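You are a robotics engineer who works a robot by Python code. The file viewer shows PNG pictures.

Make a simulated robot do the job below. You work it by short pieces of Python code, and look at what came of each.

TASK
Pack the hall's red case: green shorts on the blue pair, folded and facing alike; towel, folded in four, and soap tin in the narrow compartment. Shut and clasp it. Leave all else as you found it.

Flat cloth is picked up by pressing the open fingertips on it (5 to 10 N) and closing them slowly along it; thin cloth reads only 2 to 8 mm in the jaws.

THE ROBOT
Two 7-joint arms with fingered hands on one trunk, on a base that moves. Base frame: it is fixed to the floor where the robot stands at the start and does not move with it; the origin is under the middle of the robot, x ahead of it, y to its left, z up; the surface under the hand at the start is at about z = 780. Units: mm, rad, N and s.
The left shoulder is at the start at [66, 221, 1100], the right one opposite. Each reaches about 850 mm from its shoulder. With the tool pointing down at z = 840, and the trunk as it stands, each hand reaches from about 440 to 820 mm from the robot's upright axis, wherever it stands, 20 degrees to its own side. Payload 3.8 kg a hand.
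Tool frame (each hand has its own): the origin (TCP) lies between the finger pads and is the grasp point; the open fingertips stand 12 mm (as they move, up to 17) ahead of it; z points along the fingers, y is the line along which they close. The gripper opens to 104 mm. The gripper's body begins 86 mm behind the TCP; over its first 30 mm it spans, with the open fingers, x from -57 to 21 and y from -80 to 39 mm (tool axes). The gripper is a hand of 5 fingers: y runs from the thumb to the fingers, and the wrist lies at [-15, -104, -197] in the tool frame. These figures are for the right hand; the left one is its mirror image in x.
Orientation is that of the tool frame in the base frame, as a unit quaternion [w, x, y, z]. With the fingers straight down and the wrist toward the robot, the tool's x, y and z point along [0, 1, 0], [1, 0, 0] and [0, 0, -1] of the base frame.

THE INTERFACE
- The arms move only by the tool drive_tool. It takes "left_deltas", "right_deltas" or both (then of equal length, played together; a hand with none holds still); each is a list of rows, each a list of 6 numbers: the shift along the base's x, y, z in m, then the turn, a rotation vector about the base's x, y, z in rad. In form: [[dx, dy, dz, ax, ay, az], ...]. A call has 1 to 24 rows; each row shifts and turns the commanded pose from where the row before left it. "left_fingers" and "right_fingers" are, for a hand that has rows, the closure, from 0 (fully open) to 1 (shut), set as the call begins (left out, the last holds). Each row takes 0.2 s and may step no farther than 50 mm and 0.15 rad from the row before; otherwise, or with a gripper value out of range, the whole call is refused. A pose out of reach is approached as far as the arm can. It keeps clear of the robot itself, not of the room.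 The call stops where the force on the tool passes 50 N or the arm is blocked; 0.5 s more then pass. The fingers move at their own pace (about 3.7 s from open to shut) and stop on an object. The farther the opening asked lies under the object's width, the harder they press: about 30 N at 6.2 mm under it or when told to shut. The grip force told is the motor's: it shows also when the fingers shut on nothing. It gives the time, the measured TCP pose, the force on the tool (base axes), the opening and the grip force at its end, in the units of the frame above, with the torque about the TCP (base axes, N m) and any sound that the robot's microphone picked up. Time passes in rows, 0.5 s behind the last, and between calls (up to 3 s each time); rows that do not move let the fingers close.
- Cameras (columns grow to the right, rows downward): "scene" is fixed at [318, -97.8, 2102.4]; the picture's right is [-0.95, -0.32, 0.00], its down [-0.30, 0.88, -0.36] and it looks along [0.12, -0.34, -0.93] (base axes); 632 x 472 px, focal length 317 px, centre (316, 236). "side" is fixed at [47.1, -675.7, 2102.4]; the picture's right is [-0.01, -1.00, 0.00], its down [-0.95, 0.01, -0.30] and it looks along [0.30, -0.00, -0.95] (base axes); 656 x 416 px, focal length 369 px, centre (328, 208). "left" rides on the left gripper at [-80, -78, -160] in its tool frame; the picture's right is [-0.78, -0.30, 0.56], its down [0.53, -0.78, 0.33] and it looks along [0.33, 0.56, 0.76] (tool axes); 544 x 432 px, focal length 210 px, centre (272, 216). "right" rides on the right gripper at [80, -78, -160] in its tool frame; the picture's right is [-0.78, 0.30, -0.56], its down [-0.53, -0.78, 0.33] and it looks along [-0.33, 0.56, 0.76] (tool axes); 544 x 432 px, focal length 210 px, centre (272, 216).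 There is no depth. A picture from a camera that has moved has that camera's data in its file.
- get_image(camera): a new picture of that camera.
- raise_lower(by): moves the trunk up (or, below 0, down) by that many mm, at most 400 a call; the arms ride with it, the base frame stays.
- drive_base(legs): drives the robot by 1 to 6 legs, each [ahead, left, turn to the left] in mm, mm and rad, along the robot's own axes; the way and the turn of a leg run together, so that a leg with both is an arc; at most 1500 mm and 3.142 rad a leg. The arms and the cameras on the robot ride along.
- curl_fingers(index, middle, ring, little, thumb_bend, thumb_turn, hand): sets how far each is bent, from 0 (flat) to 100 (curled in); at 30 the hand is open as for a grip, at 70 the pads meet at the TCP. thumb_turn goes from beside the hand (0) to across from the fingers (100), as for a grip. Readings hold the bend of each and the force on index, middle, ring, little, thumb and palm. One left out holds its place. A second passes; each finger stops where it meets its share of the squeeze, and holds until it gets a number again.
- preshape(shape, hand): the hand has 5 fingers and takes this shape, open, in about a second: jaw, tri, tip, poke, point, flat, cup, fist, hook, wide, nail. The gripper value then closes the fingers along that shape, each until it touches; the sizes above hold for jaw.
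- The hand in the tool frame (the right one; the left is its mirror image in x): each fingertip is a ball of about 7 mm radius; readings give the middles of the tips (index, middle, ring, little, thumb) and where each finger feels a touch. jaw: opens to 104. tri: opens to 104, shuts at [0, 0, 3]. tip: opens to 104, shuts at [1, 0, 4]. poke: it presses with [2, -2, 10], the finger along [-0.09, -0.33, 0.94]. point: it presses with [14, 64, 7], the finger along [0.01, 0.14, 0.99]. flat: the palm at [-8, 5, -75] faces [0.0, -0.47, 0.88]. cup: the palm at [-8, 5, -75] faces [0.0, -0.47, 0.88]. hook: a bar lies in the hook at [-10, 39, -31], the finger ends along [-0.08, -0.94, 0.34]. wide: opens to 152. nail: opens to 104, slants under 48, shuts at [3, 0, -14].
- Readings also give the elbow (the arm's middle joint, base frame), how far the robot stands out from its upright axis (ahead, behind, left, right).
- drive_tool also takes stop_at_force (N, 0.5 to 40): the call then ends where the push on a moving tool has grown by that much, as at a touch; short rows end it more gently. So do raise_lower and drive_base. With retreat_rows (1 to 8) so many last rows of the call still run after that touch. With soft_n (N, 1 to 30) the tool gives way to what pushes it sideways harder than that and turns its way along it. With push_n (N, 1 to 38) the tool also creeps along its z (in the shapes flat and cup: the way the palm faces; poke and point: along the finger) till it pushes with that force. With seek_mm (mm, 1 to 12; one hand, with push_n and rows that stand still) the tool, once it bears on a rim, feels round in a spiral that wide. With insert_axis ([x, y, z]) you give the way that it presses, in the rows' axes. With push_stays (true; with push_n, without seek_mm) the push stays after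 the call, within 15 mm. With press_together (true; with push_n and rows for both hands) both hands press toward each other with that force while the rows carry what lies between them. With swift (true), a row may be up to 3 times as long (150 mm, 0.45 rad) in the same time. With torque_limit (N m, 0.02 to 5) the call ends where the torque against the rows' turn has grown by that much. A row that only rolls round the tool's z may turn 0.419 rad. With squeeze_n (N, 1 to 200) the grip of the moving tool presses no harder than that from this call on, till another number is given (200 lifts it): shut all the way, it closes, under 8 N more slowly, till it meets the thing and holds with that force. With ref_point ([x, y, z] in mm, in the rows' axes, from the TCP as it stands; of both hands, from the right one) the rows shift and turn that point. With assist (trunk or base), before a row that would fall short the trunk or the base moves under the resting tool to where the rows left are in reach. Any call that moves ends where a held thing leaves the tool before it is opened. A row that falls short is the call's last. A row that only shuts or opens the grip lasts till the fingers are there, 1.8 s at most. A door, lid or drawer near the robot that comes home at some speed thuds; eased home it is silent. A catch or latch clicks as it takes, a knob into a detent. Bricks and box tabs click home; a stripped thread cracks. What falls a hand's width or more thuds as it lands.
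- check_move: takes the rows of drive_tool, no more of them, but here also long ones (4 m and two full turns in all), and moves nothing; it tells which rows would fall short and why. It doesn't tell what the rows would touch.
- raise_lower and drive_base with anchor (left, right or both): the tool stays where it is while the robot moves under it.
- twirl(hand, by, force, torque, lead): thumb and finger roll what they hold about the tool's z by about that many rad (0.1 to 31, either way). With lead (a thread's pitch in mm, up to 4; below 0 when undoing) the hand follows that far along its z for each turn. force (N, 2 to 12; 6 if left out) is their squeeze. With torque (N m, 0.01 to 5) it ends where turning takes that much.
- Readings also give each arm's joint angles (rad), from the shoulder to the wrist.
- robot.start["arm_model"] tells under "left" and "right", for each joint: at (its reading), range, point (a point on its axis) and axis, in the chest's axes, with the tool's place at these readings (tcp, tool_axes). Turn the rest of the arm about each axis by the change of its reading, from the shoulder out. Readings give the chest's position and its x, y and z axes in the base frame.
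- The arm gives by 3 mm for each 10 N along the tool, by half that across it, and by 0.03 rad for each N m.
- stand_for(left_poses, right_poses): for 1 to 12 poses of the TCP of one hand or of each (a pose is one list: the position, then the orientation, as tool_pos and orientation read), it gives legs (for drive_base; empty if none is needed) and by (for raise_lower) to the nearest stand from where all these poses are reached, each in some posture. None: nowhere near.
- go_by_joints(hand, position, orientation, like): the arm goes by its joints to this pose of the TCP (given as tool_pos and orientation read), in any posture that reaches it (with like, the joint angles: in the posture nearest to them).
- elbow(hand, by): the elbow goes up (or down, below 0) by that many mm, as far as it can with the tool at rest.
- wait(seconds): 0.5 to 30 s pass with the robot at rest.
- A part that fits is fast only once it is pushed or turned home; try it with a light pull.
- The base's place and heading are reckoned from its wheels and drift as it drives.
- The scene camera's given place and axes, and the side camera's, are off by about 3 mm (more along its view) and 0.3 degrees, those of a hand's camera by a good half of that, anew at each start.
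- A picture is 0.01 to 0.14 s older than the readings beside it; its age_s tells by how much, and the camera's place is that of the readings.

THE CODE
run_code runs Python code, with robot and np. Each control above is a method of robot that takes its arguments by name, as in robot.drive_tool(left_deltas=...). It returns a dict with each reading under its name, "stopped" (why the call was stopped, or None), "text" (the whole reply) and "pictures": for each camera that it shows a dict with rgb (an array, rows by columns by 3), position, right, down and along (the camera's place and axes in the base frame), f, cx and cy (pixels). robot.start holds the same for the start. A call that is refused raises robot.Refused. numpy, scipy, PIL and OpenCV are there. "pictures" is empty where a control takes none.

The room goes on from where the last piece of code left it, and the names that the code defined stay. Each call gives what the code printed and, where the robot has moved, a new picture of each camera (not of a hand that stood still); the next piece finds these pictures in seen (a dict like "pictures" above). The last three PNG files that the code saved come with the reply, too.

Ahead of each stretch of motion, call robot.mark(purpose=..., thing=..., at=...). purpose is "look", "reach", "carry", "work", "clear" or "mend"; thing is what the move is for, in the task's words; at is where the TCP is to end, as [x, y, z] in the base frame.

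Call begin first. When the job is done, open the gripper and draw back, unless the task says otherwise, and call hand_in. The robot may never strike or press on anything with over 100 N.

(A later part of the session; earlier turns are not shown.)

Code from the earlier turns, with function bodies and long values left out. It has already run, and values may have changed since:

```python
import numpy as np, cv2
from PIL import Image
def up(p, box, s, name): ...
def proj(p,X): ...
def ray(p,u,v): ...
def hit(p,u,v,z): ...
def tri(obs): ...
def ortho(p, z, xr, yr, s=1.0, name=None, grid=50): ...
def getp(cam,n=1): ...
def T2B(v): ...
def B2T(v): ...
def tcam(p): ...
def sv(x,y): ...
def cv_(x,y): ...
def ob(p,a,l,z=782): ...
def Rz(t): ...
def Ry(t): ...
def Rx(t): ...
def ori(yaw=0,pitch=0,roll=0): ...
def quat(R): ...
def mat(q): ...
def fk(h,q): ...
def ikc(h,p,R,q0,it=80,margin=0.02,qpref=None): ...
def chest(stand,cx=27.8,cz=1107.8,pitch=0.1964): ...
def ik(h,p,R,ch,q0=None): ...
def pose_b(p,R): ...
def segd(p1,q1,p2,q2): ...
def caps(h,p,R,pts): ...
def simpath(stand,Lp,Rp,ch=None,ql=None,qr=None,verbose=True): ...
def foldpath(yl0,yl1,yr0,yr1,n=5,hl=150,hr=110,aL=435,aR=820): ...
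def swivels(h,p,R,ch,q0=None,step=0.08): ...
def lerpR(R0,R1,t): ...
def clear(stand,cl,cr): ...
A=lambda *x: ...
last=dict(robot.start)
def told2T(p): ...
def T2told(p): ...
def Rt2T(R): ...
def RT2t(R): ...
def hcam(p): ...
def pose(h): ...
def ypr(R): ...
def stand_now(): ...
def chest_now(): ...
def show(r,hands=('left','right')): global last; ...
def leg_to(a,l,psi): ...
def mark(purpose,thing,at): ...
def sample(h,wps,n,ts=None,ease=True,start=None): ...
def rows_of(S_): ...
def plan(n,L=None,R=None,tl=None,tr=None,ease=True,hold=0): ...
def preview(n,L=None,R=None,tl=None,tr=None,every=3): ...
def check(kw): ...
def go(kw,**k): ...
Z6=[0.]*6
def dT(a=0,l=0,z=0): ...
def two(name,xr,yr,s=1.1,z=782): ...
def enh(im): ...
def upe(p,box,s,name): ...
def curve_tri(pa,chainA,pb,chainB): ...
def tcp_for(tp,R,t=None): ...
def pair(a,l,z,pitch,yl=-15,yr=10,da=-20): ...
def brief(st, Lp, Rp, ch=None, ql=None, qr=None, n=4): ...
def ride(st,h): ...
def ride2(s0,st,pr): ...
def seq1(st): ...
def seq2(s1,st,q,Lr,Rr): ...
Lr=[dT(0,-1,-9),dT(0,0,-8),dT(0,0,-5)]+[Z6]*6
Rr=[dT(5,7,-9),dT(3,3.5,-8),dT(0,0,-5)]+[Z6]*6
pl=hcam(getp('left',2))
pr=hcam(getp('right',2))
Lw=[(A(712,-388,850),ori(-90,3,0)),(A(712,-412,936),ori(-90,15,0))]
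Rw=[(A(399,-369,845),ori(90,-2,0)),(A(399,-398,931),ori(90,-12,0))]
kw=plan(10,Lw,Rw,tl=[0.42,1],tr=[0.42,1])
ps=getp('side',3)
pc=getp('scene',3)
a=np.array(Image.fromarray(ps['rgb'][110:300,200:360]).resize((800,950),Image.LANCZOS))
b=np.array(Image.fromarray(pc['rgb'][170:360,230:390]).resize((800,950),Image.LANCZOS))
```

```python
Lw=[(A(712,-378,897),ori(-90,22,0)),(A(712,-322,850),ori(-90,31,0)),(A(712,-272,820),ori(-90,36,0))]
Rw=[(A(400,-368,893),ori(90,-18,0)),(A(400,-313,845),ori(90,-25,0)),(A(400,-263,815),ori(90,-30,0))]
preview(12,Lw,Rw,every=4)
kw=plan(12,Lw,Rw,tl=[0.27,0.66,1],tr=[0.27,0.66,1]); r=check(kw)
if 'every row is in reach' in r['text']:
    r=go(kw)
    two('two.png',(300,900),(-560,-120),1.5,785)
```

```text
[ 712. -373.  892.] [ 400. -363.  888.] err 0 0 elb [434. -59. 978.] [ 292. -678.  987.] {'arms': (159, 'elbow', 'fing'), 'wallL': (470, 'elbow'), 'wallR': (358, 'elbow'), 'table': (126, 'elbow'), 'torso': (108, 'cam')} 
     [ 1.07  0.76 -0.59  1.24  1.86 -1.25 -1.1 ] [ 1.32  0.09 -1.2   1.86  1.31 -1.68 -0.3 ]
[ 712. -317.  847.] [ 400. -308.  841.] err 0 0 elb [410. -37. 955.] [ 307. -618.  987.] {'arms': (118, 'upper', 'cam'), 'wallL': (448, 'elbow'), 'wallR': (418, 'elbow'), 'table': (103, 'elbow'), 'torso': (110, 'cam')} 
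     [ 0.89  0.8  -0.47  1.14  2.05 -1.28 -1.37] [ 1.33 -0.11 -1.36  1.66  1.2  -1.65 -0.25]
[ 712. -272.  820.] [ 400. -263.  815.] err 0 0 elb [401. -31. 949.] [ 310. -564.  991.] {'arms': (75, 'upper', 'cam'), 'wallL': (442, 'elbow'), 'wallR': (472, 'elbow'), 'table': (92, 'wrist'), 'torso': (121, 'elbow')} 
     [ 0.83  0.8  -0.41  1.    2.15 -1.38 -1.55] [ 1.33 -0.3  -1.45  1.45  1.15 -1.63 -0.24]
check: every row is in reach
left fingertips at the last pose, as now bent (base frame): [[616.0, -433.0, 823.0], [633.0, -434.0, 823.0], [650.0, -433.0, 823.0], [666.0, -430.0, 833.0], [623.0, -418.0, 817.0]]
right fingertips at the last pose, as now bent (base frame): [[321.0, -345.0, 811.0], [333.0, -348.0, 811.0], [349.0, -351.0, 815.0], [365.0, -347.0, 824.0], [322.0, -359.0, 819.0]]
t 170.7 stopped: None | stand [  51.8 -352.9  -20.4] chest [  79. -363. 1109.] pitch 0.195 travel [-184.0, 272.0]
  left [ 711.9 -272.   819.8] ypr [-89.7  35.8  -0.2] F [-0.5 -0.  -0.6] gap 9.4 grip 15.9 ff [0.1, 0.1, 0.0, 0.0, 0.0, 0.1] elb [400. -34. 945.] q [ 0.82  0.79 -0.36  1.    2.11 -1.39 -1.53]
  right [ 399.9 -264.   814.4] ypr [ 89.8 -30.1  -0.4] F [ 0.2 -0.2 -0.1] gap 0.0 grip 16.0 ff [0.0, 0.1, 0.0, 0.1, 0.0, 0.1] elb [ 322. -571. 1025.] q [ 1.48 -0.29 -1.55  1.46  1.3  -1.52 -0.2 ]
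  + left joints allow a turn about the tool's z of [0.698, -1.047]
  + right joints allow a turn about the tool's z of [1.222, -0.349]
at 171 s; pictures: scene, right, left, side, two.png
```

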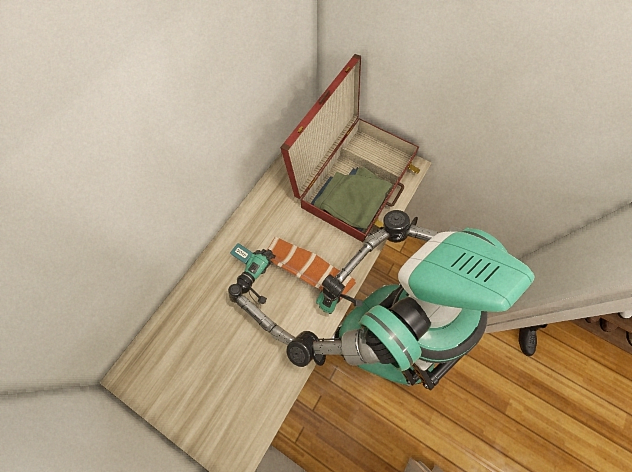

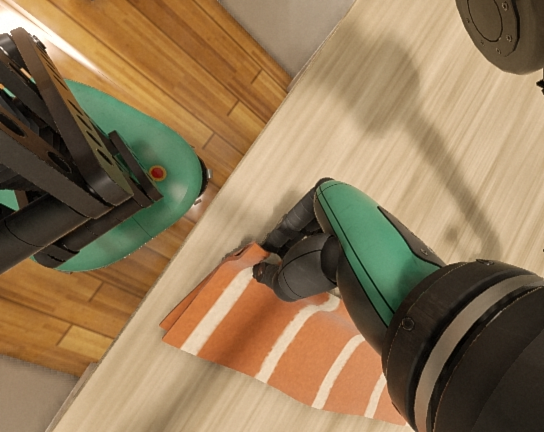

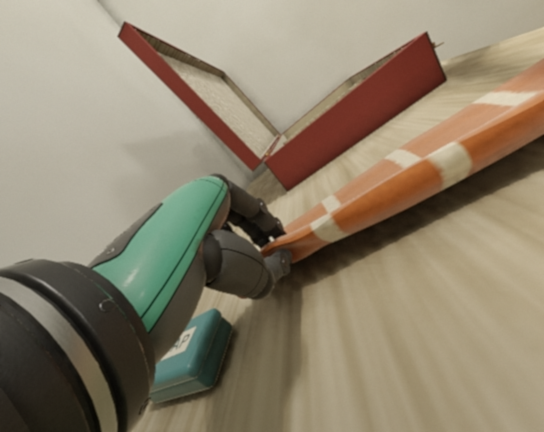

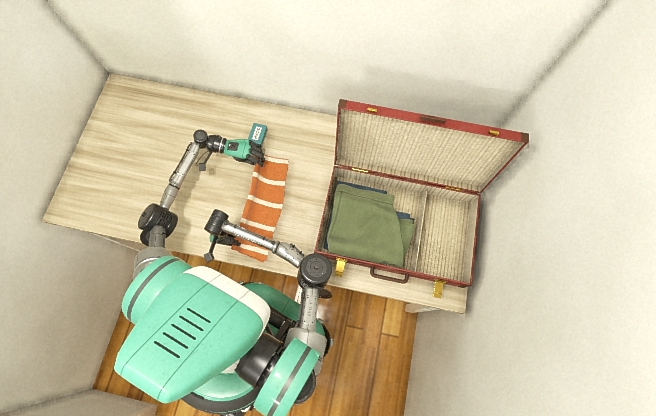

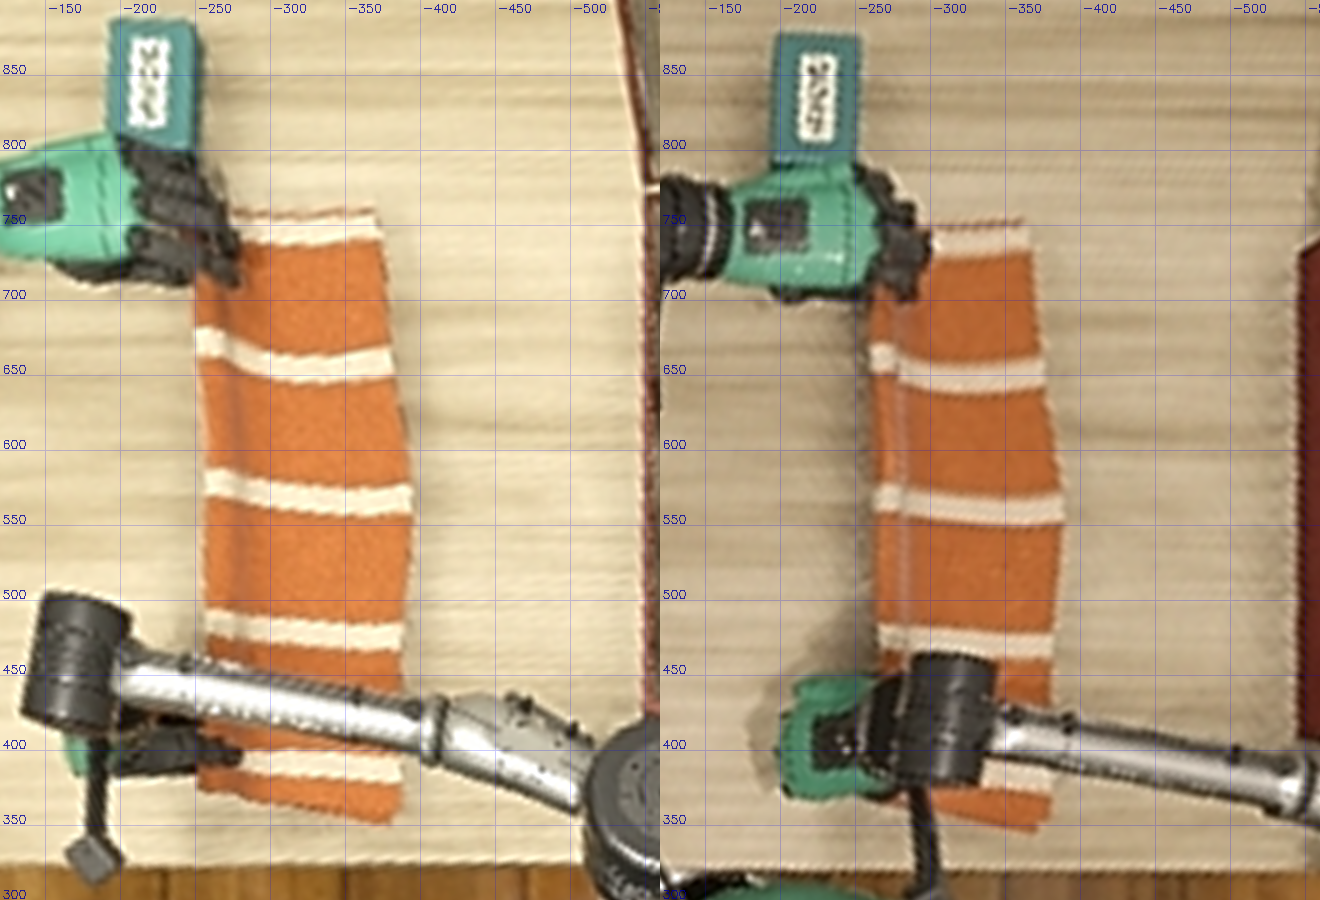

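```python
Lw=[(A(712,-268,821),ori(-90,36,0)),(A(712,-255,834),ori(-90,35,0)),(A(714,-232,870),ori(-90,30,4))]
Rw=[(A(400,-261,816),ori(90,-30,0)),(A(400,-251,830),ori(90,-28,0)),(A(402,-243,868),ori(88,-18,0))]
kw=plan(9,Lw,Rw,tl=[0.35,0.65,1],tr=[0.35,0.65,1],ease=False); r=check(kw)
preview(9,Lw,Rw,tl=[0.35,0.65,1],tr=[0.35,0.65,1],every=3)
if 'every row is in reach' in r['text']:
    mark('clear','towel',(402,-243,868))
    r=go(kw,left_fingers=0.2,right_fingers=0.3)
    two('two.png',(300,900),(-560,-120),1.5,785)
```

```text
check: every row is in reach
left fingertips at the last pose, as now bent (base frame): [[626.0, -396.0, 873.0], [644.0, -396.0, 873.0], [660.0, -394.0, 874.0], [676.0, -391.0, 886.0], [634.0, -379.0, 867.0]]
right fingertips at the last pose, as now bent (base frame): [[327.0, -325.0, 865.0], [340.0, -329.0, 865.0], [356.0, -332.0, 868.0], [372.0, -330.0, 879.0], [328.0, -339.0, 870.0]]
[ 712. -269.  821.] [ 400. -262.  816.] err 0 0 elb [401. -33. 946.] [ 322. -569. 1025.] {'arms': (73, 'upper', 'cam'), 'wallL': (444, 'elbow'), 'wallR': (467, 'elbow'), 'table': (93, 'wrist'), 'torso': (126, 'cam')} 
     [ 0.82  0.79 -0.36  0.99  2.12 -1.4  -1.54] [ 1.48 -0.29 -1.55  1.45  1.31 -1.52 -0.2 ]
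[ 712. -252.  838.] [ 400. -250.  834.] err 0 0 elb [399. -22. 954.] [ 323. -567. 1029.] {'arms': (69, 'upper', 'cam'), 'wallL': (433, 'elbow'), 'wallR': (469, 'elbow'), 'table': (102, 'elbow'), 'torso': (128, 'cam')} 
     [ 0.82  0.84 -0.35  1.03  2.12 -1.42 -1.5 ] [ 1.49 -0.3  -1.51  1.45  1.32 -1.51 -0.2 ]
[ 714. -232.  870.] [ 402. -243.  868.] err 0 0 elb [390.   4. 970.] [ 323. -592. 1027.] {'arms': (86, 'upper', 'cam'), 'wallL': (407, 'elbow'), 'wallR': (444, 'elbow'), 'table': (118, 'elbow'), 'torso': (122, 'cam')} 
     [ 0.8   0.95 -0.33  1.18  2.1  -1.36 -1.42] [ 1.48 -0.22 -1.41  1.56  1.34 -1.45 -0.17]
t 173.2 stopped: None | stand [  51.8 -352.9  -20.4] chest [  80. -363. 1109.] pitch 0.195 travel [-184.0, 272.0]
  left [ 713.3 -232.   869.5] ypr [-89.9  30.5   3.8] F [-0.2  0.2 -0.4] gap 85.0 grip 0.1 ff [0.0, 0.0, 0.1, 0.1, 0.1, 0.2] elb [388.   6. 972.] q [ 0.8   0.96 -0.35  1.18  2.12 -1.35 -1.43]
  right [ 402.4 -242.2  868.4] ypr [ 88.2 -18.3   0.1] F [-0.1 -0.1 -0.1] gap 70.4 grip 0.0 ff [0.0, 0.0, 0.0, 0.1, 0.0, 0.0] elb [ 330. -597. 1064.] q [ 1.63 -0.21 -1.51  1.55  1.48 -1.34 -0.15]
  + left joints allow a turn about the tool's z of [1.571, -1.047]
  + right joints allow a turn about the tool's z of [1.047, -0.698]
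at 173 s; pictures: scene, right, left, side, two.png
```

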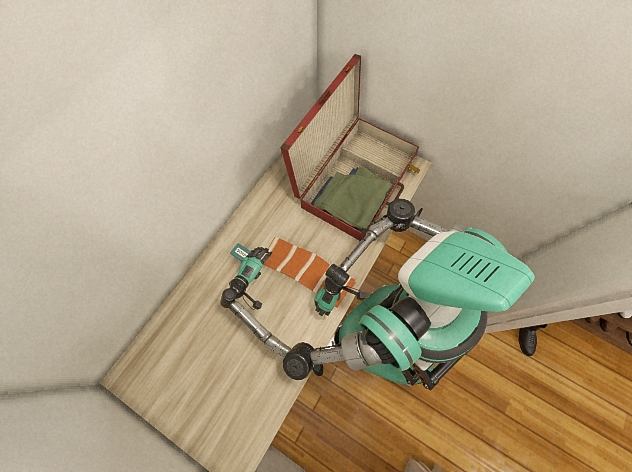

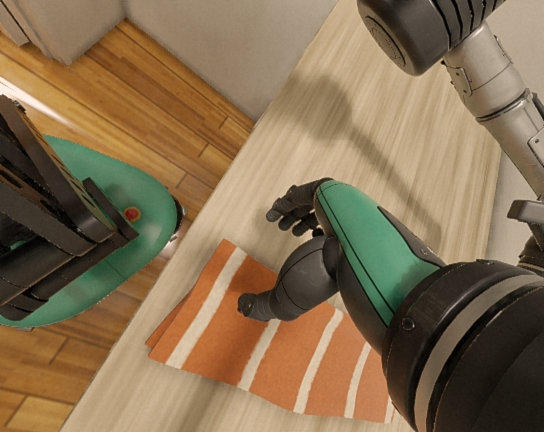

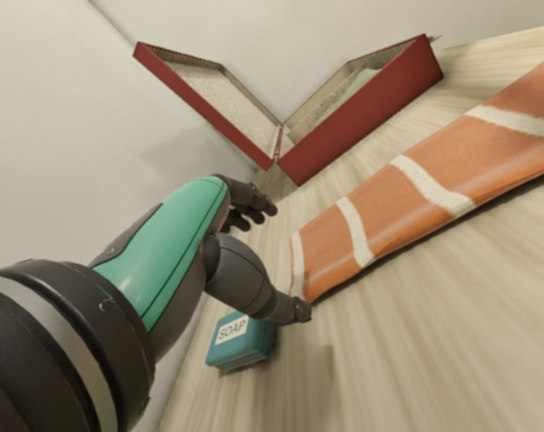

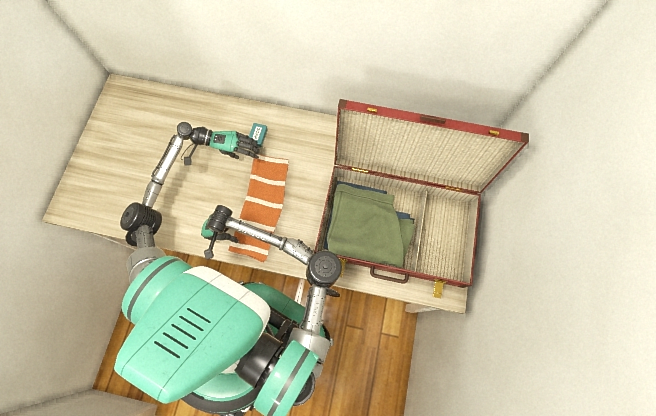

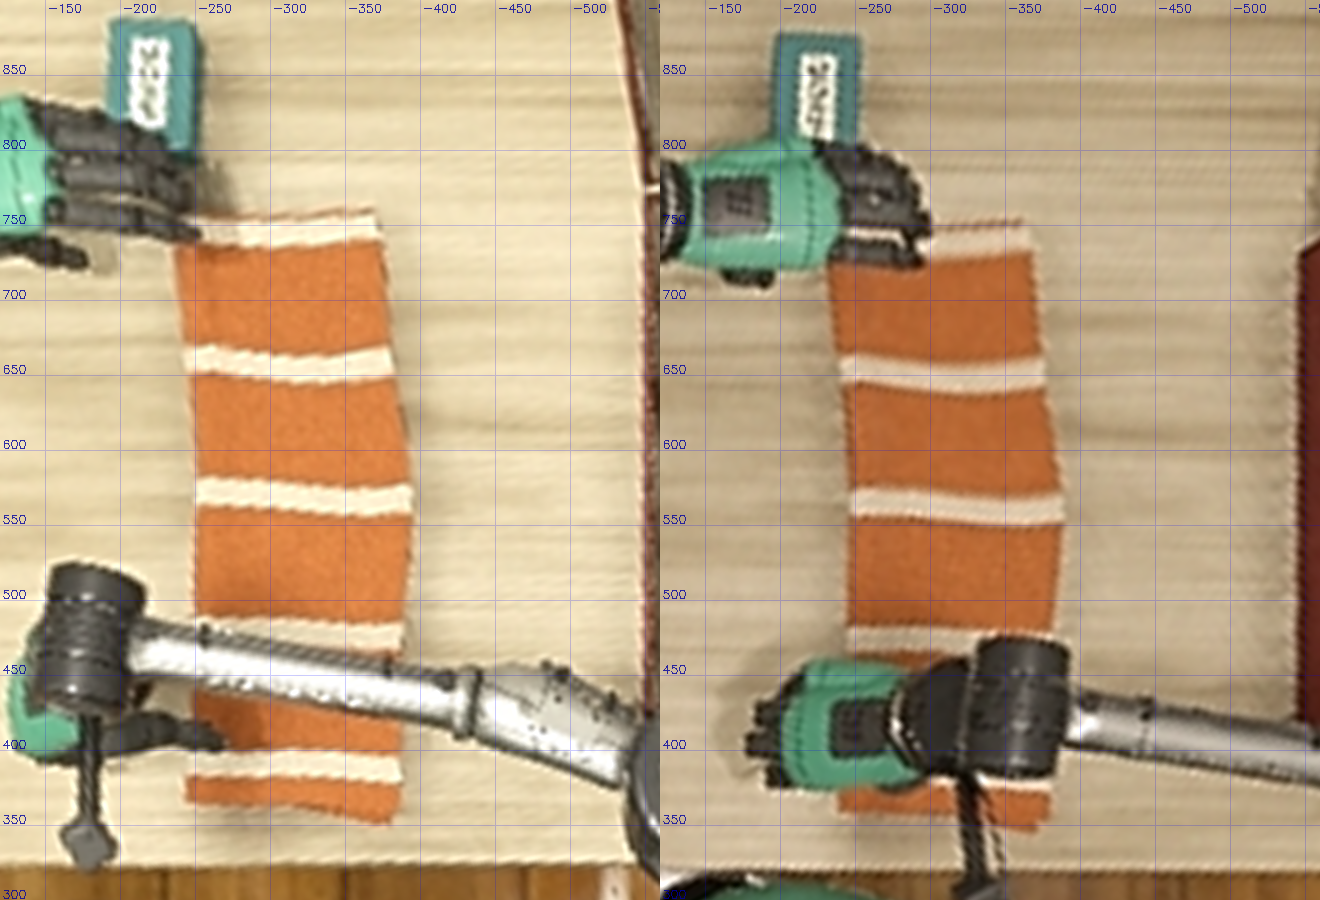

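```python
pl=hcam(getp('left',3)); pr=hcam(getp('right',3))
a=ortho(pl,781,(700,950),(-320,-120),3,None,20); b=ortho(pl,813,(700,950),(-320,-120),3,None,20)
c=ortho(pr,785,(330,780),(-450,-150),1.667,None,50)
Image.fromarray(np.hstack([a,b,c[:750]])).save('o.png')
upe(pl,(180,280,320,400),7,'tin.png')
s1=stand_now()
L=[pose('left'),(A(800,-222,860),ori(-90,0,28)),(A(832,-222,803),ori(-90,0,28)),(A(640,-300,980),ori(-85,0,28))]
R=[pose('right'),(A(558,-318,840),ori(0,0,0)),(A(558,-318,797),ori(0,0,0)),(A(500,-600,1050),ori(20,0,0))]
q=brief(s1,L,R,n=8)
def seq2(s1,st,q,Lr,Rr,yw=0):
    l0=ride2(s1,st,Lr); r0=ride2(s1,st,Rr); print('   ride',l0[0].round(),r0[0].round())
    L=[l0,l0,l0,l0,l0,l0,(A(640,-995,930),ori(-90,0,28)),(A(680,-995,808),ori(-90,0,28))]
    R=[r0,(A(450,-995,1040),ori(yw,0,0)),(A(435,-995,945),ori(yw,-5,0)),(A(580,-995,820),ori(yw,-25,0)),(A(590,-995,900),ori(yw,-10,0)),(A(380,-995,950),ori(0,25,0)),(A(380,-995,950),ori(0,25,0)),(A(380,-995,950),ori(0,25,0))]
    return brief(st,L,R,ql=q[0],qr=q[1],n=6)
for st in [(100,-500,-35),(100,-520,-33),(105,-510,-38),(105,-530,-28)]:
    print(st); seq2(s1,st,q,L[-1],R[-1])
```

```text
0 err 0 0 elb [389.   5. 971.] [ 328. -596. 1063.] arms 87 wall (440, 'elbow') torso 123 q4 1.17 1.54 q6 -1.36 -1.34
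  1 err 0 0 elb [413.  -8. 996.] [ 322. -635. 1052.] arms 137 wall (401, 'elbow') torso 179 q4 1.27 1.53 q6 -1.1 -1.36
  2 err 0 0 elb [431. -47. 982.] [ 319. -631. 1033.] arms 104 wall (405, 'elbow') torso 174 q4 0.98 1.49 q6 -1.06 -1.29
  3 err 0 0 elb [ 378.   50. 1041.] [ 169. -844. 1130.] arms 228 wall (192, 'elbow') torso 238 q4 2.08 1.93 q6 -1.17 -1.33
(100, -500, -35)
   ride [ 683. -597.  980.] [ 472. -852. 1050.]
  0 err 0 0 elb [ 517. -192. 1041.] [   89. -1005.  1130.] arms 228 wall (31, 'elbow') torso 238 q4 2.08 1.93 q6 -1.17 -1.33
  1 err 0 0 elb [ 517. -192. 1041.] [   39. -1012.  1116.] arms 342 wall (24, 'elbow') torso 288 q4 2.08 1.71 q6 -1.17 -1.3
  2 err 0 0 elb [ 517. -192. 1041.] [   24. -1013.  1092.] arms 342 wall (23, 'elbow') torso 288 q4 2.08 1.79 q6 -1.17 -1.2
  3 err 0 0 elb [ 517. -192. 1041.] [ 261. -895. 1068.] arms 252 wall (54, 'hand') torso 214 q4 2.08 0.48 q6 -1.17 -1.31
  4 err 0 0 elb [ 517. -192. 1041.] [ 197. -959. 1086.] arms 265 wall (54, 'hand') torso 257 q4 2.08 1.0 q6 -1.17 -1.19
  5 err 0 0 elb [ 517. -192. 1041.] [-125. -970. 1102.] arms 342 wall (54, 'hand') torso 276 q4 2.08 2.19 q6 -1.17 -0.44
  6 err 0 0 elb [ 470. -578. 1059.] [-125. -970. 1102.] arms 90 wall (52, 'fing') torso 166 q4 0.71 2.19 q6 -1.04 -0.44
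  7 err 16 0 elb [ 415. -614. 1049.] [-125. -970. 1102.] arms 116 wall (52, 'fing') torso 122 q4 0.08 2.19 q6 -0.61 -0.44
(100, -520, -33)
   ride [ 686. -597.  980.] [ 484. -859. 1050.]
  0 err 0 0 elb [ 506. -198. 1041.] [  107. -1025.  1130.] arms 228 wall (11, 'elbow') torso 238 q4 2.08 1.93 q6 -1.17 -1.33
  1 err 0 0 elb [ 506. -198. 1041.] [   40. -1035.  1116.] arms 342 wall (1, 'elbow') torso 288 q4 2.08 1.8 q6 -1.17 -1.3
  2 err 0 0 elb [ 506. -198. 1041.] [   25. -1035.  1093.] arms 342 wall (1, 'elbow') torso 288 q4 2.08 1.88 q6 -1.17 -1.2
  3 err 0 0 elb [ 506. -198. 1041.] [ 247. -942. 1064.] arms 253 wall (54, 'hand') torso 235 q4 2.08 0.74 q6 -1.17 -1.31
  4 err 0 0 elb [ 506. -198. 1041.] [ 194. -988. 1084.] arms 267 wall (48, 'elbow') torso 266 q4 2.08 1.13 q6 -1.17 -1.2
  5 err 0 0 elb [ 506. -198. 1041.] [-126. -987. 1109.] arms 342 wall (49, 'elbow') torso 257 q4 2.08 2.27 q6 -1.17 -0.42
  6 err 0 0 elb [ 479. -577. 1050.] [-126. -987. 1109.] arms 90 wall (49, 'elbow') torso 171 q4 0.82 2.27 q6 -1.08 -0.42
  7 err 0 0 elb [ 438. -608. 1038.] [-126. -987. 1109.] arms 116 wall (49, 'elbow') torso 138 q4 0.29 2.27 q6 -0.7 -0.42
(105, -510, -38)
   ride [ 682. -637.  980.] [ 458. -881. 1050.]
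  0 err 0 0 elb [ 538. -225. 1041.] [   68. -1014.  1130.] arms 228 wall (22, 'elbow') torso 238 q4 2.08 1.93 q6 -1.17 -1.33
  1 err 0 0 elb [ 538. -225. 1041.] [   39. -1018.  1118.] arms 327 wall (18, 'elbow') torso 288 q4 2.08 1.71 q6 -1.17 -1.29
  2 err 0 0 elb [ 538. -225. 1041.] [   24. -1019.  1091.] arms 336 wall (17, 'elbow') torso 288 q4 2.08 1.79 q6 -1.17 -1.2
  3 err 0 0 elb [ 538. -225. 1041.] [ 264. -888. 1069.] arms 214 wall (54, 'hand') torso 198 q4 2.08 0.4 q6 -1.17 -1.3
  4 err 0 0 elb [ 538. -225. 1041.] [ 197. -960. 1087.] arms 229 wall (54, 'hand') torso 248 q4 2.08 0.98 q6 -1.17 -1.19
  5 err 0 0 elb [ 538. -225. 1041.] [-126. -979. 1095.] arms 342 wall (54, 'hand') torso 265 q4 2.08 2.19 q6 -1.17 -0.46
  6 err 0 0 elb [ 502. -575. 1039.] [-126. -979. 1095.] arms 90 wall (52, 'fing') torso 190 q4 0.95 2.19 q6 -1.13 -0.46
  7 err 0 0 elb [ 480. -585. 1009.] [-126. -979. 1095.] arms 116 wall (52, 'fing') torso 170 q4 0.62 2.19 q6 -0.81 -0.46
(105, -530, -28)
   ride [ 695. -555.  980.] [ 517. -834. 1050.]
  0 err 0 0 elb [ 481. -174. 1041.] [  156. -1032.  1130.] arms 228 wall (4, 'elbow') torso 238 q4 2.08 1.93 q6 -1.17 -1.33
  1 err 0 0 elb [ 481. -174. 1041.] [   42. -1049.  1115.] arms 342 wall (-13, 'elbow') torso 288 q4 2.08 1.92 q6 -1.17 -1.31
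  2 err 0 0 elb [ 481. -174. 1041.] [   25. -1048.  1097.] arms 342 wall (-12, 'elbow') torso 288 q4 2.08 2.0 q6 -1.17 -1.19
  3 err 0 0 elb [ 481. -174. 1041.] [ 241. -985. 1061.] arms 295 wall (51, 'elbow') torso 263 q4 2.08 1.01 q6 -1.17 -1.32
  4 err 0 0 elb [ 481. -174. 1041.] [  194. -1017.  1082.] arms 308 wall (19, 'elbow') torso 283 q4 2.08 1.32 q6 -1.17 -1.21
  5 err 0 0 elb [ 481. -174. 1041.] [-124. -984. 1125.] arms 342 wall (52, 'elbow') torso 246 q4 2.08 2.37 q6 -1.17 -0.37
  6 err 0 0 elb [ 464. -580. 1058.] [-124. -984. 1125.] arms 90 wall (52, 'fing') torso 151 q4 0.73 2.37 q6 -1.04 -0.37
  7 err 10 0 elb [ 429. -606. 1047.] [-124. -984. 1125.] arms 116 wall (52, 'fing') torso 120 q4 0.24 2.37 q6 -0.61 -0.37
at 173 s; pictures: o.png, tin.png
```

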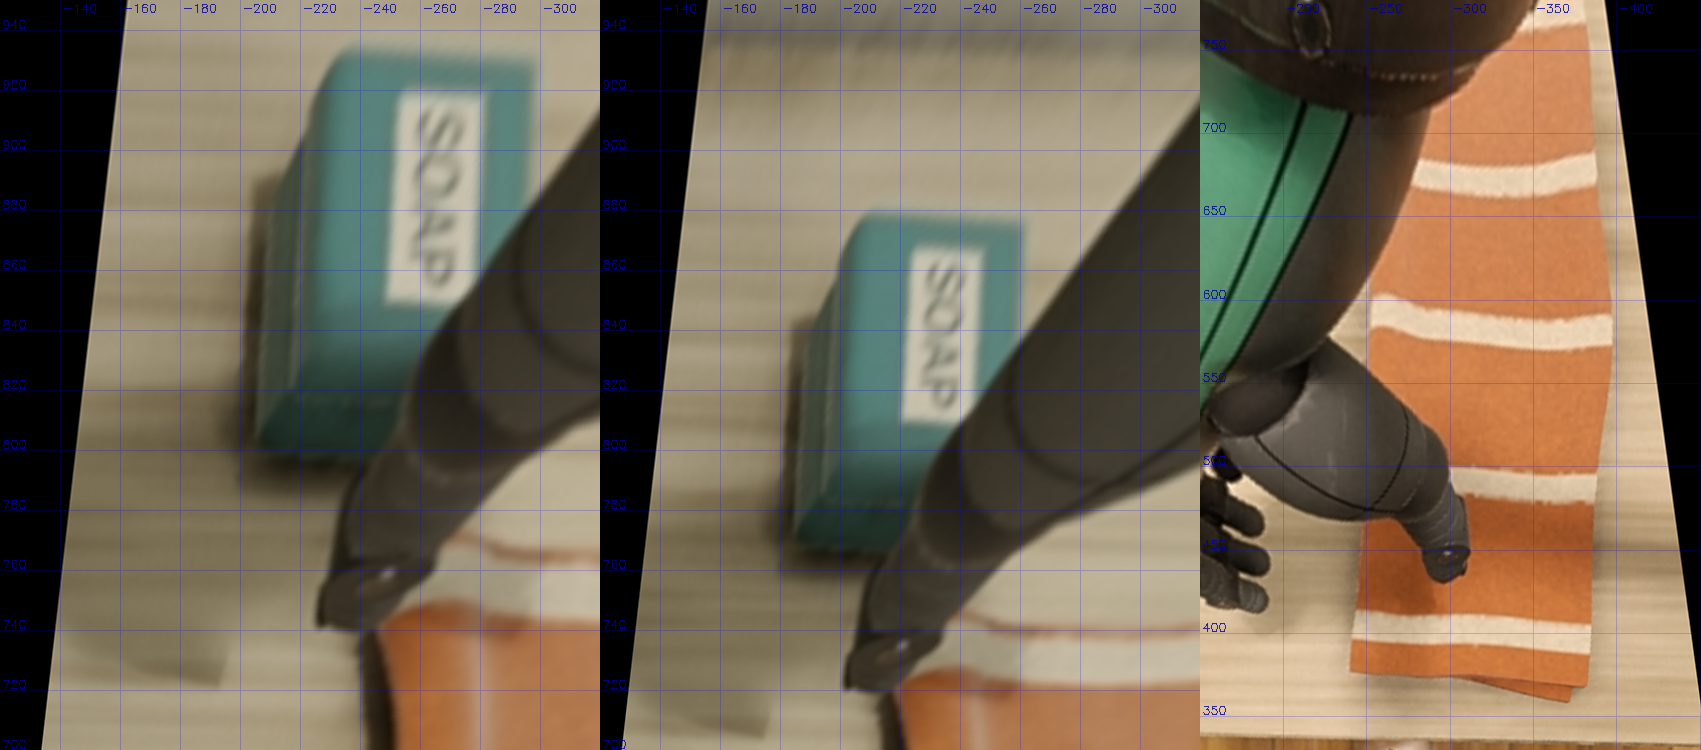

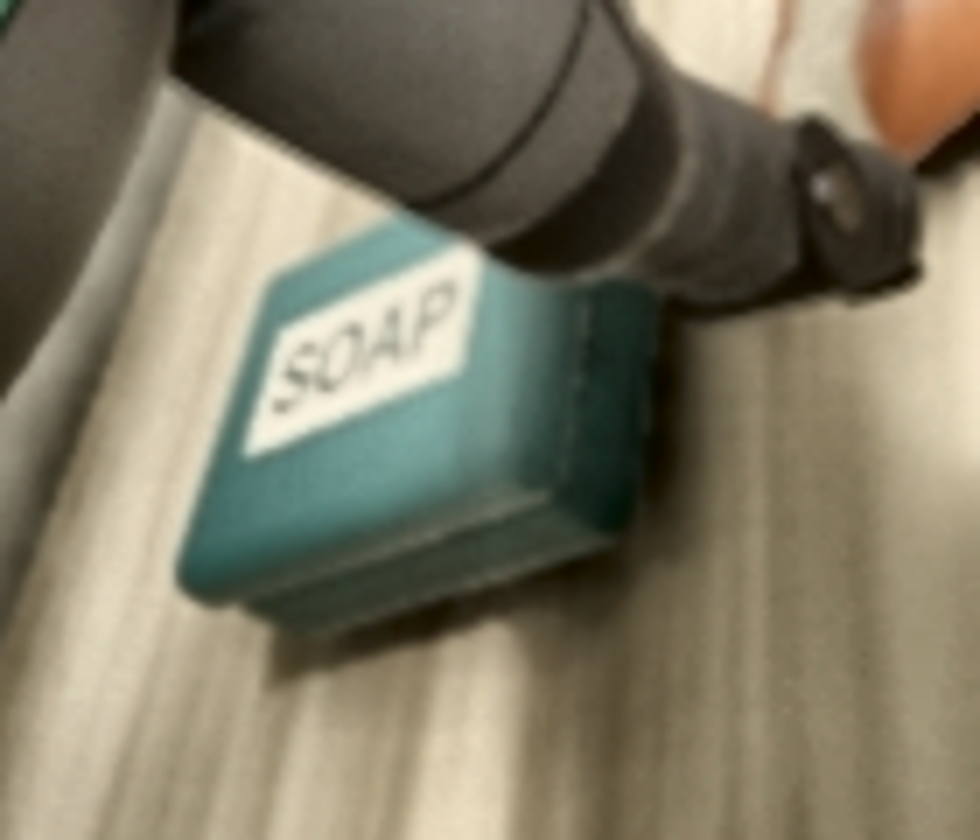

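```python
Lw=[(A(770,-232,878),ori(-91,10,20)),(A(806,-232,853),ori(-92,0,28))]
Rw=[(A(490,-300,872),ori(40,-5,0)),(A(560,-314,828),ori(1.5,0,0))]
kw=plan(14,Lw,Rw,tl=[0.55,1],tr=[0.53,1]); r=check(kw)
preview(14,Lw,Rw,tl=[0.55,1],tr=[0.53,1],every=4)
if 'every row is in reach' in r['text']:
    mark('reach','towel',(560,-314,796))
    r=go(kw,right_fingers=0.22)
    pl=hcam(getp('left',3)); pr=hcam(getp('right',3))
    a=ortho(pl,784,(700,950),(-320,-120),3,None,20); b=ortho(pl,816,(700,950),(-320,-120),3,None,20)
    c=ortho(pr,784,(330,780),(-450,-150),1.667,None,50)
    Image.fromarray(np.hstack([a,b,c[:750]])).save('o.png')
```

```text
check: every row is in reach
left fingertips at the last pose, as now bent (base frame): [[710.0, -450.0, 847.0], [724.0, -454.0, 855.0], [737.0, -458.0, 866.0], [743.0, -459.0, 887.0], [739.0, -356.0, 851.0]]
right fingertips at the last pose, as now bent (base frame): [[512.0, -432.0, 824.0], [508.0, -449.0, 824.0], [505.0, -465.0, 828.0], [503.0, -480.0, 841.0], [424.0, -421.0, 825.0]]
[ 740. -232.  877.] [ 444. -275.  871.] err 0 0 elb [397.   8. 986.] [ 322. -652. 1060.] {'arms': (120, 'upper', 'cam'), 'wallL': (403, 'elbow'), 'wallR': (384, 'elbow'), 'table': (134, 'elbow'), 'torso': (144, 'cam')} 
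     [ 0.88  0.99 -0.42  1.25  1.95 -1.25 -1.39] [ 1.62 -0.02 -1.5   1.68  1.33 -1.21  0.2 ]
[ 773. -232.  878.] [ 499. -303.  871.] err 0 0 elb [410.  -1. 997.] [ 316. -673. 1061.] {'arms': (139, 'upper', 'cam'), 'wallL': (412, 'elbow'), 'wallR': (363, 'elbow'), 'table': (145, 'elbow'), 'torso': (186, 'fore')} 
     [ 0.99  0.98 -0.53  1.27  1.72 -1.18 -1.37] [ 1.62  0.06 -1.53  1.71  1.06 -1.19  0.74]
[ 799. -232.  861.] [ 546. -313.  842.] err 0 0 elb [419. -14. 996.] [ 321. -648. 1050.] {'arms': (142, 'elbow', 'cam'), 'wallL': (425, 'elbow'), 'wallR': (388, 'elbow'), 'table': (144, 'elbow'), 'torso': (187, 'fore')} 
     [ 1.05  0.93 -0.59  1.24  1.58 -1.13 -1.42] [ 1.59 -0.03 -1.59  1.59  0.82 -1.29  1.19]
[ 806. -232.  853.] [ 560. -314.  828.] err 0 0 elb [421. -19. 994.] [ 323. -633. 1043.] {'arms': (129, 'fore', 'cam'), 'wallL': (430, 'elbow'), 'wallR': (403, 'elbow'), 'table': (142, 'elbow'), 'torso': (178, 'elbow')} 
     [ 1.05  0.91 -0.61  1.22  1.55 -1.11 -1.44] [ 1.57 -0.08 -1.61  1.51  0.76 -1.33  1.31]
t 176.6 stopped: None | stand [  51.8 -352.9  -20.4] chest [  79. -363. 1110.] pitch 0.194 travel [-184.0, 272.0]
  left [ 806.6 -232.1  853.3] ypr [-91.9  -0.1  28. ] F [-0.5 -0.2  0. ] gap 85.0 grip 0.0 ff [0.0, 0.0, 0.1, 0.0, 0.0, 0.1] elb [420. -21. 993.] q [ 1.04  0.9  -0.59  1.21  1.53 -1.12 -1.44]
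  right [ 560.1 -314.4  827.9] ypr [ 1.5  0.3 -0.2] F [-0.1 -0.1  0. ] gap 78.5 grip 0.2 ff [0.1, 0.0, 0.0, 0.1, 0.0, 0.1] elb [ 323. -632. 1044.] q [ 1.57 -0.08 -1.62  1.51  0.75 -1.33  1.31]
  + left joints allow a turn about the tool's z of [1.745, -3.491]
  + right joints allow a turn about the tool's z of [0.698, -1.92]
at 177 s; pictures: scene, right, left, side, o.png
```

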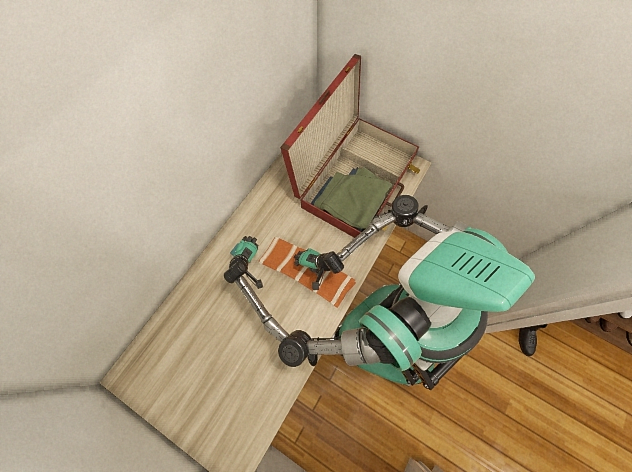

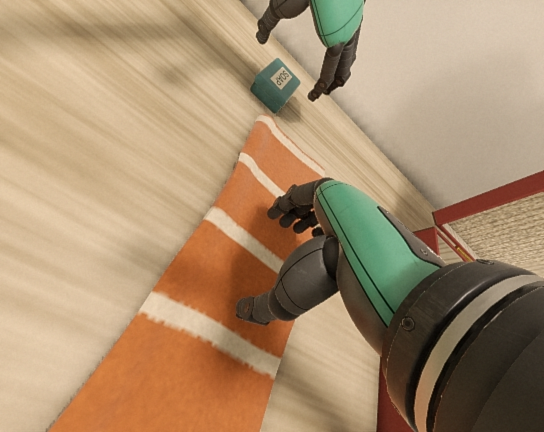

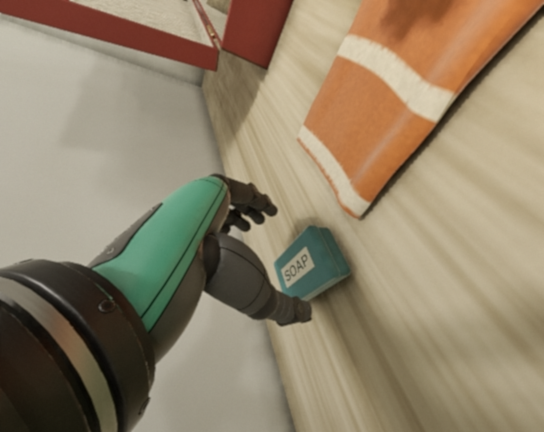

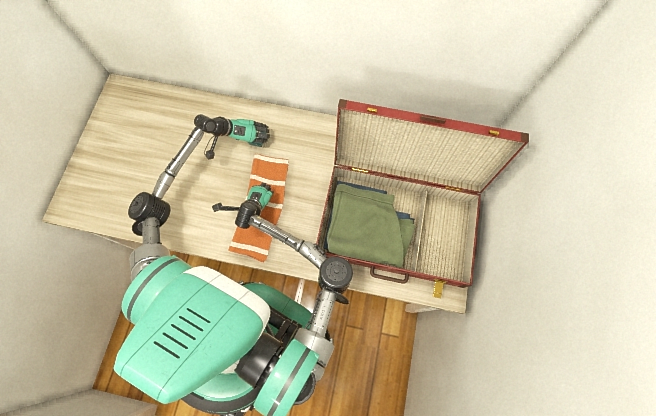

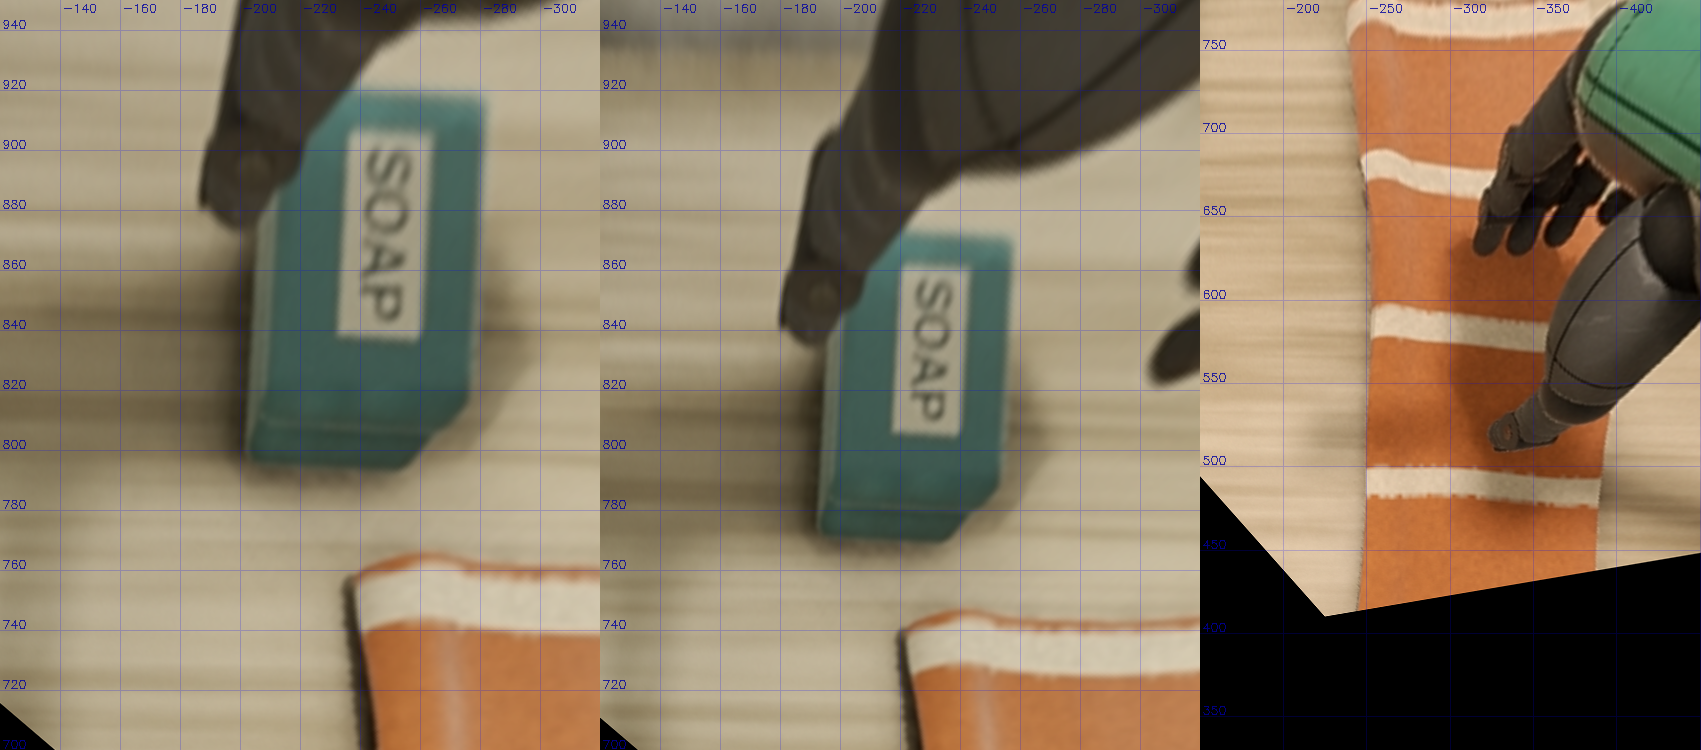

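```python
kw=plan(6,[(A(831,-229.5,802),ori(-92.5,0,28))],[(A(570,-314,812),ori(1.5,0,0))])
mark('reach','soap tin',(831,-229.5,802))
r=go(kw)
r=go(dict(left_deltas=[Z6]*2),left_fingers=1,squeeze_n=16)
print(last['left_fingertips'],last.get('left_touches'))
mark('reach','towel',(570,-314,796))
r=go(dict(right_deltas=[dT(0,0,-4)]*2+[Z6]*5),push_n=8)
pl=hcam(getp('left',2)); upe(pl,(180,180,360,340),6,'tin.png')
```

```text
t 178.2 stopped: None | stand [  51.8 -352.9  -20.4] chest [  79. -364. 1110.] pitch 0.194 travel [-184.0, 272.0]
  left [ 831.6 -229.9  802. ] ypr [-92.8  -0.2  28.3] F [-0.6  0.3 -0.1] gap 85.0 grip 0.0 ff [0.0, 0.1, 0.0, 0.0, 0.1, 0.0] elb [434. -54. 982.] q [ 1.08  0.78 -0.6   0.96  1.53 -1.09 -1.64]
  right [ 570.  -313.4  811.7] ypr [ 1.6 -0.   0.2] F [-0.1 -0.   0.1] gap 78.5 grip 0.0 ff [0.0, 0.0, 0.0, 0.0, 0.1, 0.0] elb [ 319. -627. 1027.] q [ 1.5  -0.1  -1.6   1.45  0.7  -1.3   1.26]
  + left joints allow a turn about the tool's z of [0.698, -2.443]
  + right joints allow a turn about the tool's z of [0.698, -1.92]
t 180.8 stopped: None | stand [  51.8 -352.9  -20.4] chest [  79. -363. 1110.] pitch 0.194 travel [-184.0, 272.0]
  left [ 831.3 -229.4  801.5] ypr [-92.8  -0.3  28.3] F [-0.5  0.4  0. ] gap 49.0 grip 16.1 ff [9.2, 5.2, 2.1, 0.1, 16.5, 0.0] elb [434. -54. 982.] q [ 1.08  0.78 -0.6   0.96  1.53 -1.09 -1.64]
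  right [ 570.  -313.3  812. ] ypr [ 1.6 -0.   0.2] F [-0.1  0.1  0.1] gap 78.5 grip 0.0 ff [0.0, 0.0, 0.1, 0.1, 0.1, 0.1] elb [ 319. -627. 1027.] q [ 1.5  -0.1  -1.6   1.45  0.7  -1.3   1.26]
  + left_mean force [-0.52, 0.31, -0.05]
  + left_touch [[-6.6, 26.1, 4.4], [11.5, 25.7, 4.1], [26.9, 26.2, -0.7], None, [0.2, -31.0, 1.1]]
  + right_mean force [-0.1, -0.04, 0.03]
  + left joints allow a turn about the tool's z of [0.698, -2.443]
[[-6.0, 30.0, 4.6], [10.9, 31.4, 3.0], [27.0, 31.1, -0.5], [42.0, 25.4, -12.1], [-1.3, -34.8, 3.3]] None
t 182.6 stopped: None | stand [  51.8 -352.9  -20.4] chest [  78. -363. 1110.] pitch 0.193 travel [-184.0, 272.0]
  left [ 830.6 -229.7  802.2] ypr [-92.8  -0.2  28.4] F [-0.6  0.3  0. ] gap 48.6 grip 16.7 ff [9.1, 5.2, 1.9, 0.1, 16.2, 0.1] elb [434. -54. 982.] q [ 1.08  0.78 -0.6   0.96  1.53 -1.09 -1.64]
  right [ 570.1 -314.   798.8] ypr [1.6 0.7 0.2] F [-1.  -1.4  9. ] gap 82.6 grip 0.0 ff [0.1, 0.0, 0.1, 0.1, 0.0, 0.0] elb [ 317. -626. 1020.] q [ 1.48 -0.1  -1.61  1.44  0.67 -1.28  1.28]
  + left_mean force [-0.5, 0.39, 0.02]
  + left_touch [[-6.0, 26.7, 3.2], [11.4, 25.5, 3.6], [27.6, 26.1, -0.4], None, [0.0, -30.5, 0.9]]
  + right_mean force [-1.03, -0.86, 7.69]
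  + right joints allow a turn about the tool's z of [0.698, -1.92]
at 183 s; pictures: scene, right, left, side, tin.png
```

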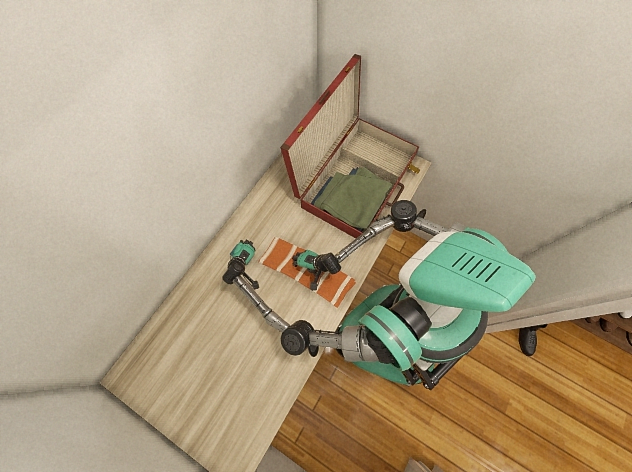

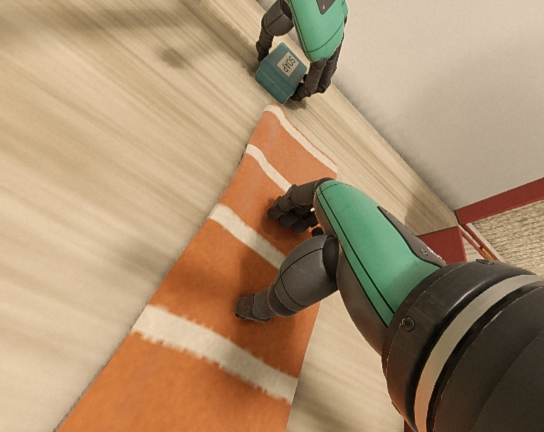

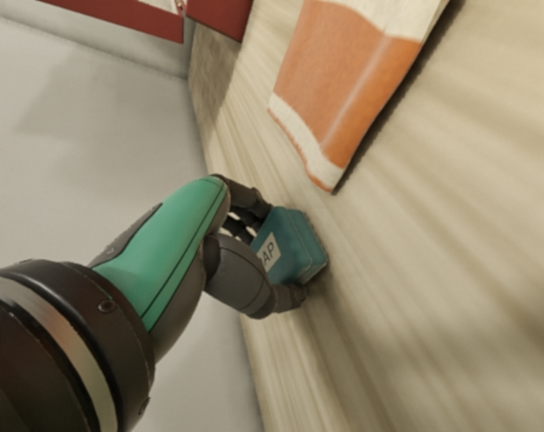

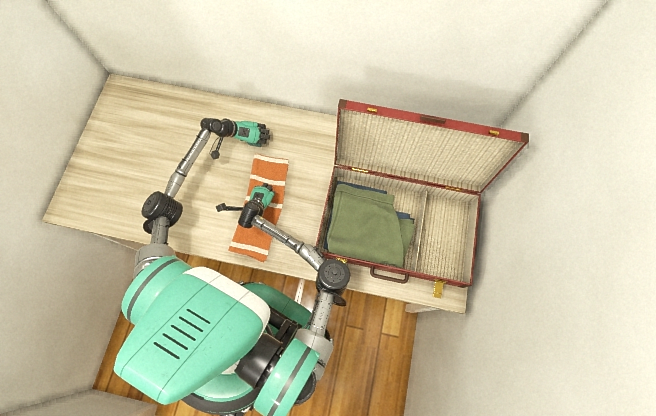

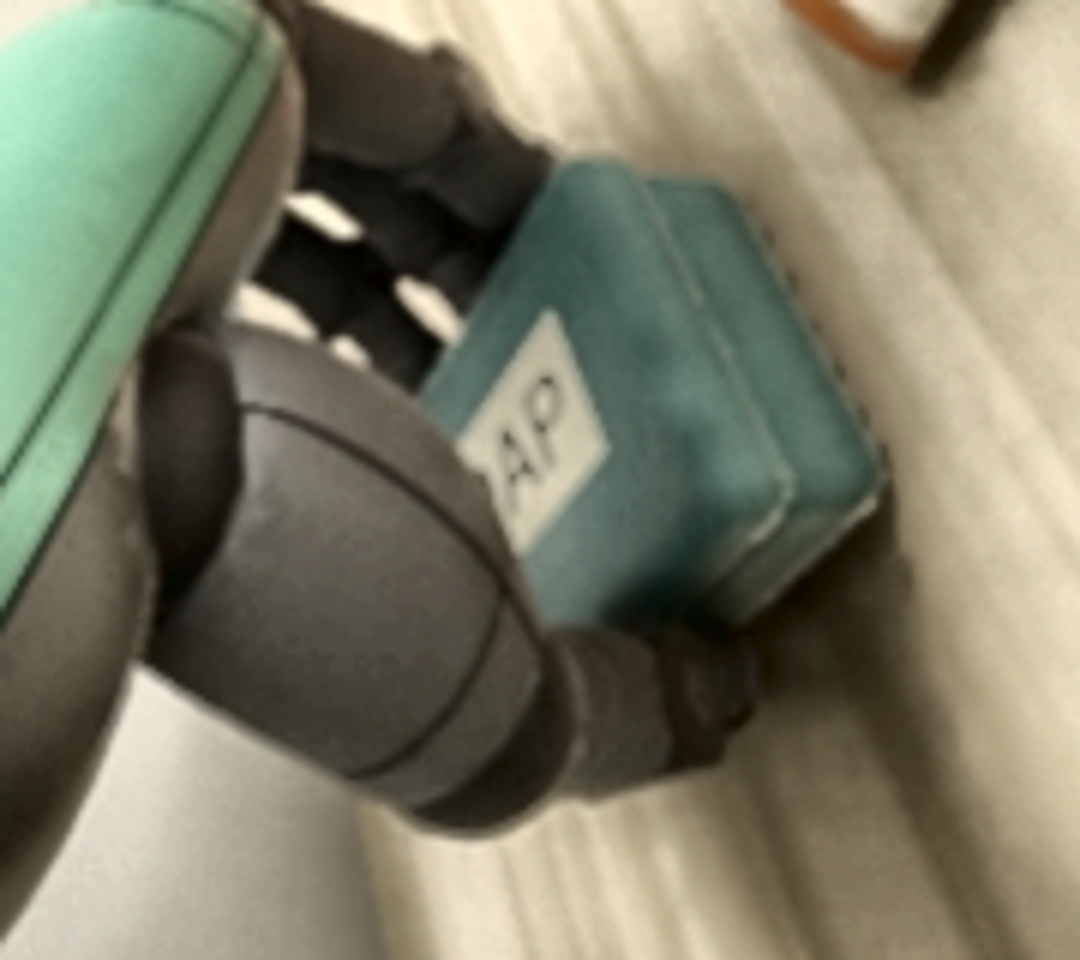

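```python
r=go(dict(right_deltas=[Z6]*4),push_n=9,right_fingers=1,squeeze_n=16)
print(last['right_fingertips'])
pr=hcam(getp('right',2)); up(pr,(100,80,420,432),3,'h.png')
two('two.png',(300,900),(-500,-120),1.5,785)
```

```text
t 187.8 stopped: None | stand [  51.8 -352.9  -20.4] chest [  79. -364. 1110.] pitch 0.193 travel [-184.0, 272.0]
  left [ 830.9 -229.6  802.3] ypr [-92.8  -0.3  28.3] F [-0.7  0.3  0. ] gap 48.6 grip 15.7 ff [9.4, 5.1, 1.8, 0.0, 16.4, 0.1] elb [434. -54. 982.] q [ 1.08  0.78 -0.6   0.96  1.53 -1.09 -1.64]
  right [ 571.1 -313.3  799.1] ypr [1.8 0.4 0.3] F [ 1.8 -0.5  9.2] gap 5.3 grip 16.1 ff [0.0, 0.1, 0.1, 0.0, 0.0, 0.0] elb [ 317. -625. 1020.] q [ 1.48 -0.1  -1.61  1.43  0.67 -1.28  1.27]
  + left_mean force [-0.52, 0.49, 0.02]
  + left_touch [[-5.8, 26.2, 4.2], [10.1, 25.8, 4.1], [27.1, 26.0, -0.1], None, [0.1, -31.2, 1.3]]
  + right_mean force [1.18, -0.35, 8.92]
  + right joints allow a turn about the tool's z of [0.698, -1.92]
[[7.3, 4.4, 4.2], [-11.0, 3.1, 4.2], [-27.5, 0.8, 1.0], [-42.9, 37.3, -12.6], [0.6, -19.9, 3.3]]
at 188 s; pictures: scene, right, side, h.png, two.png
```

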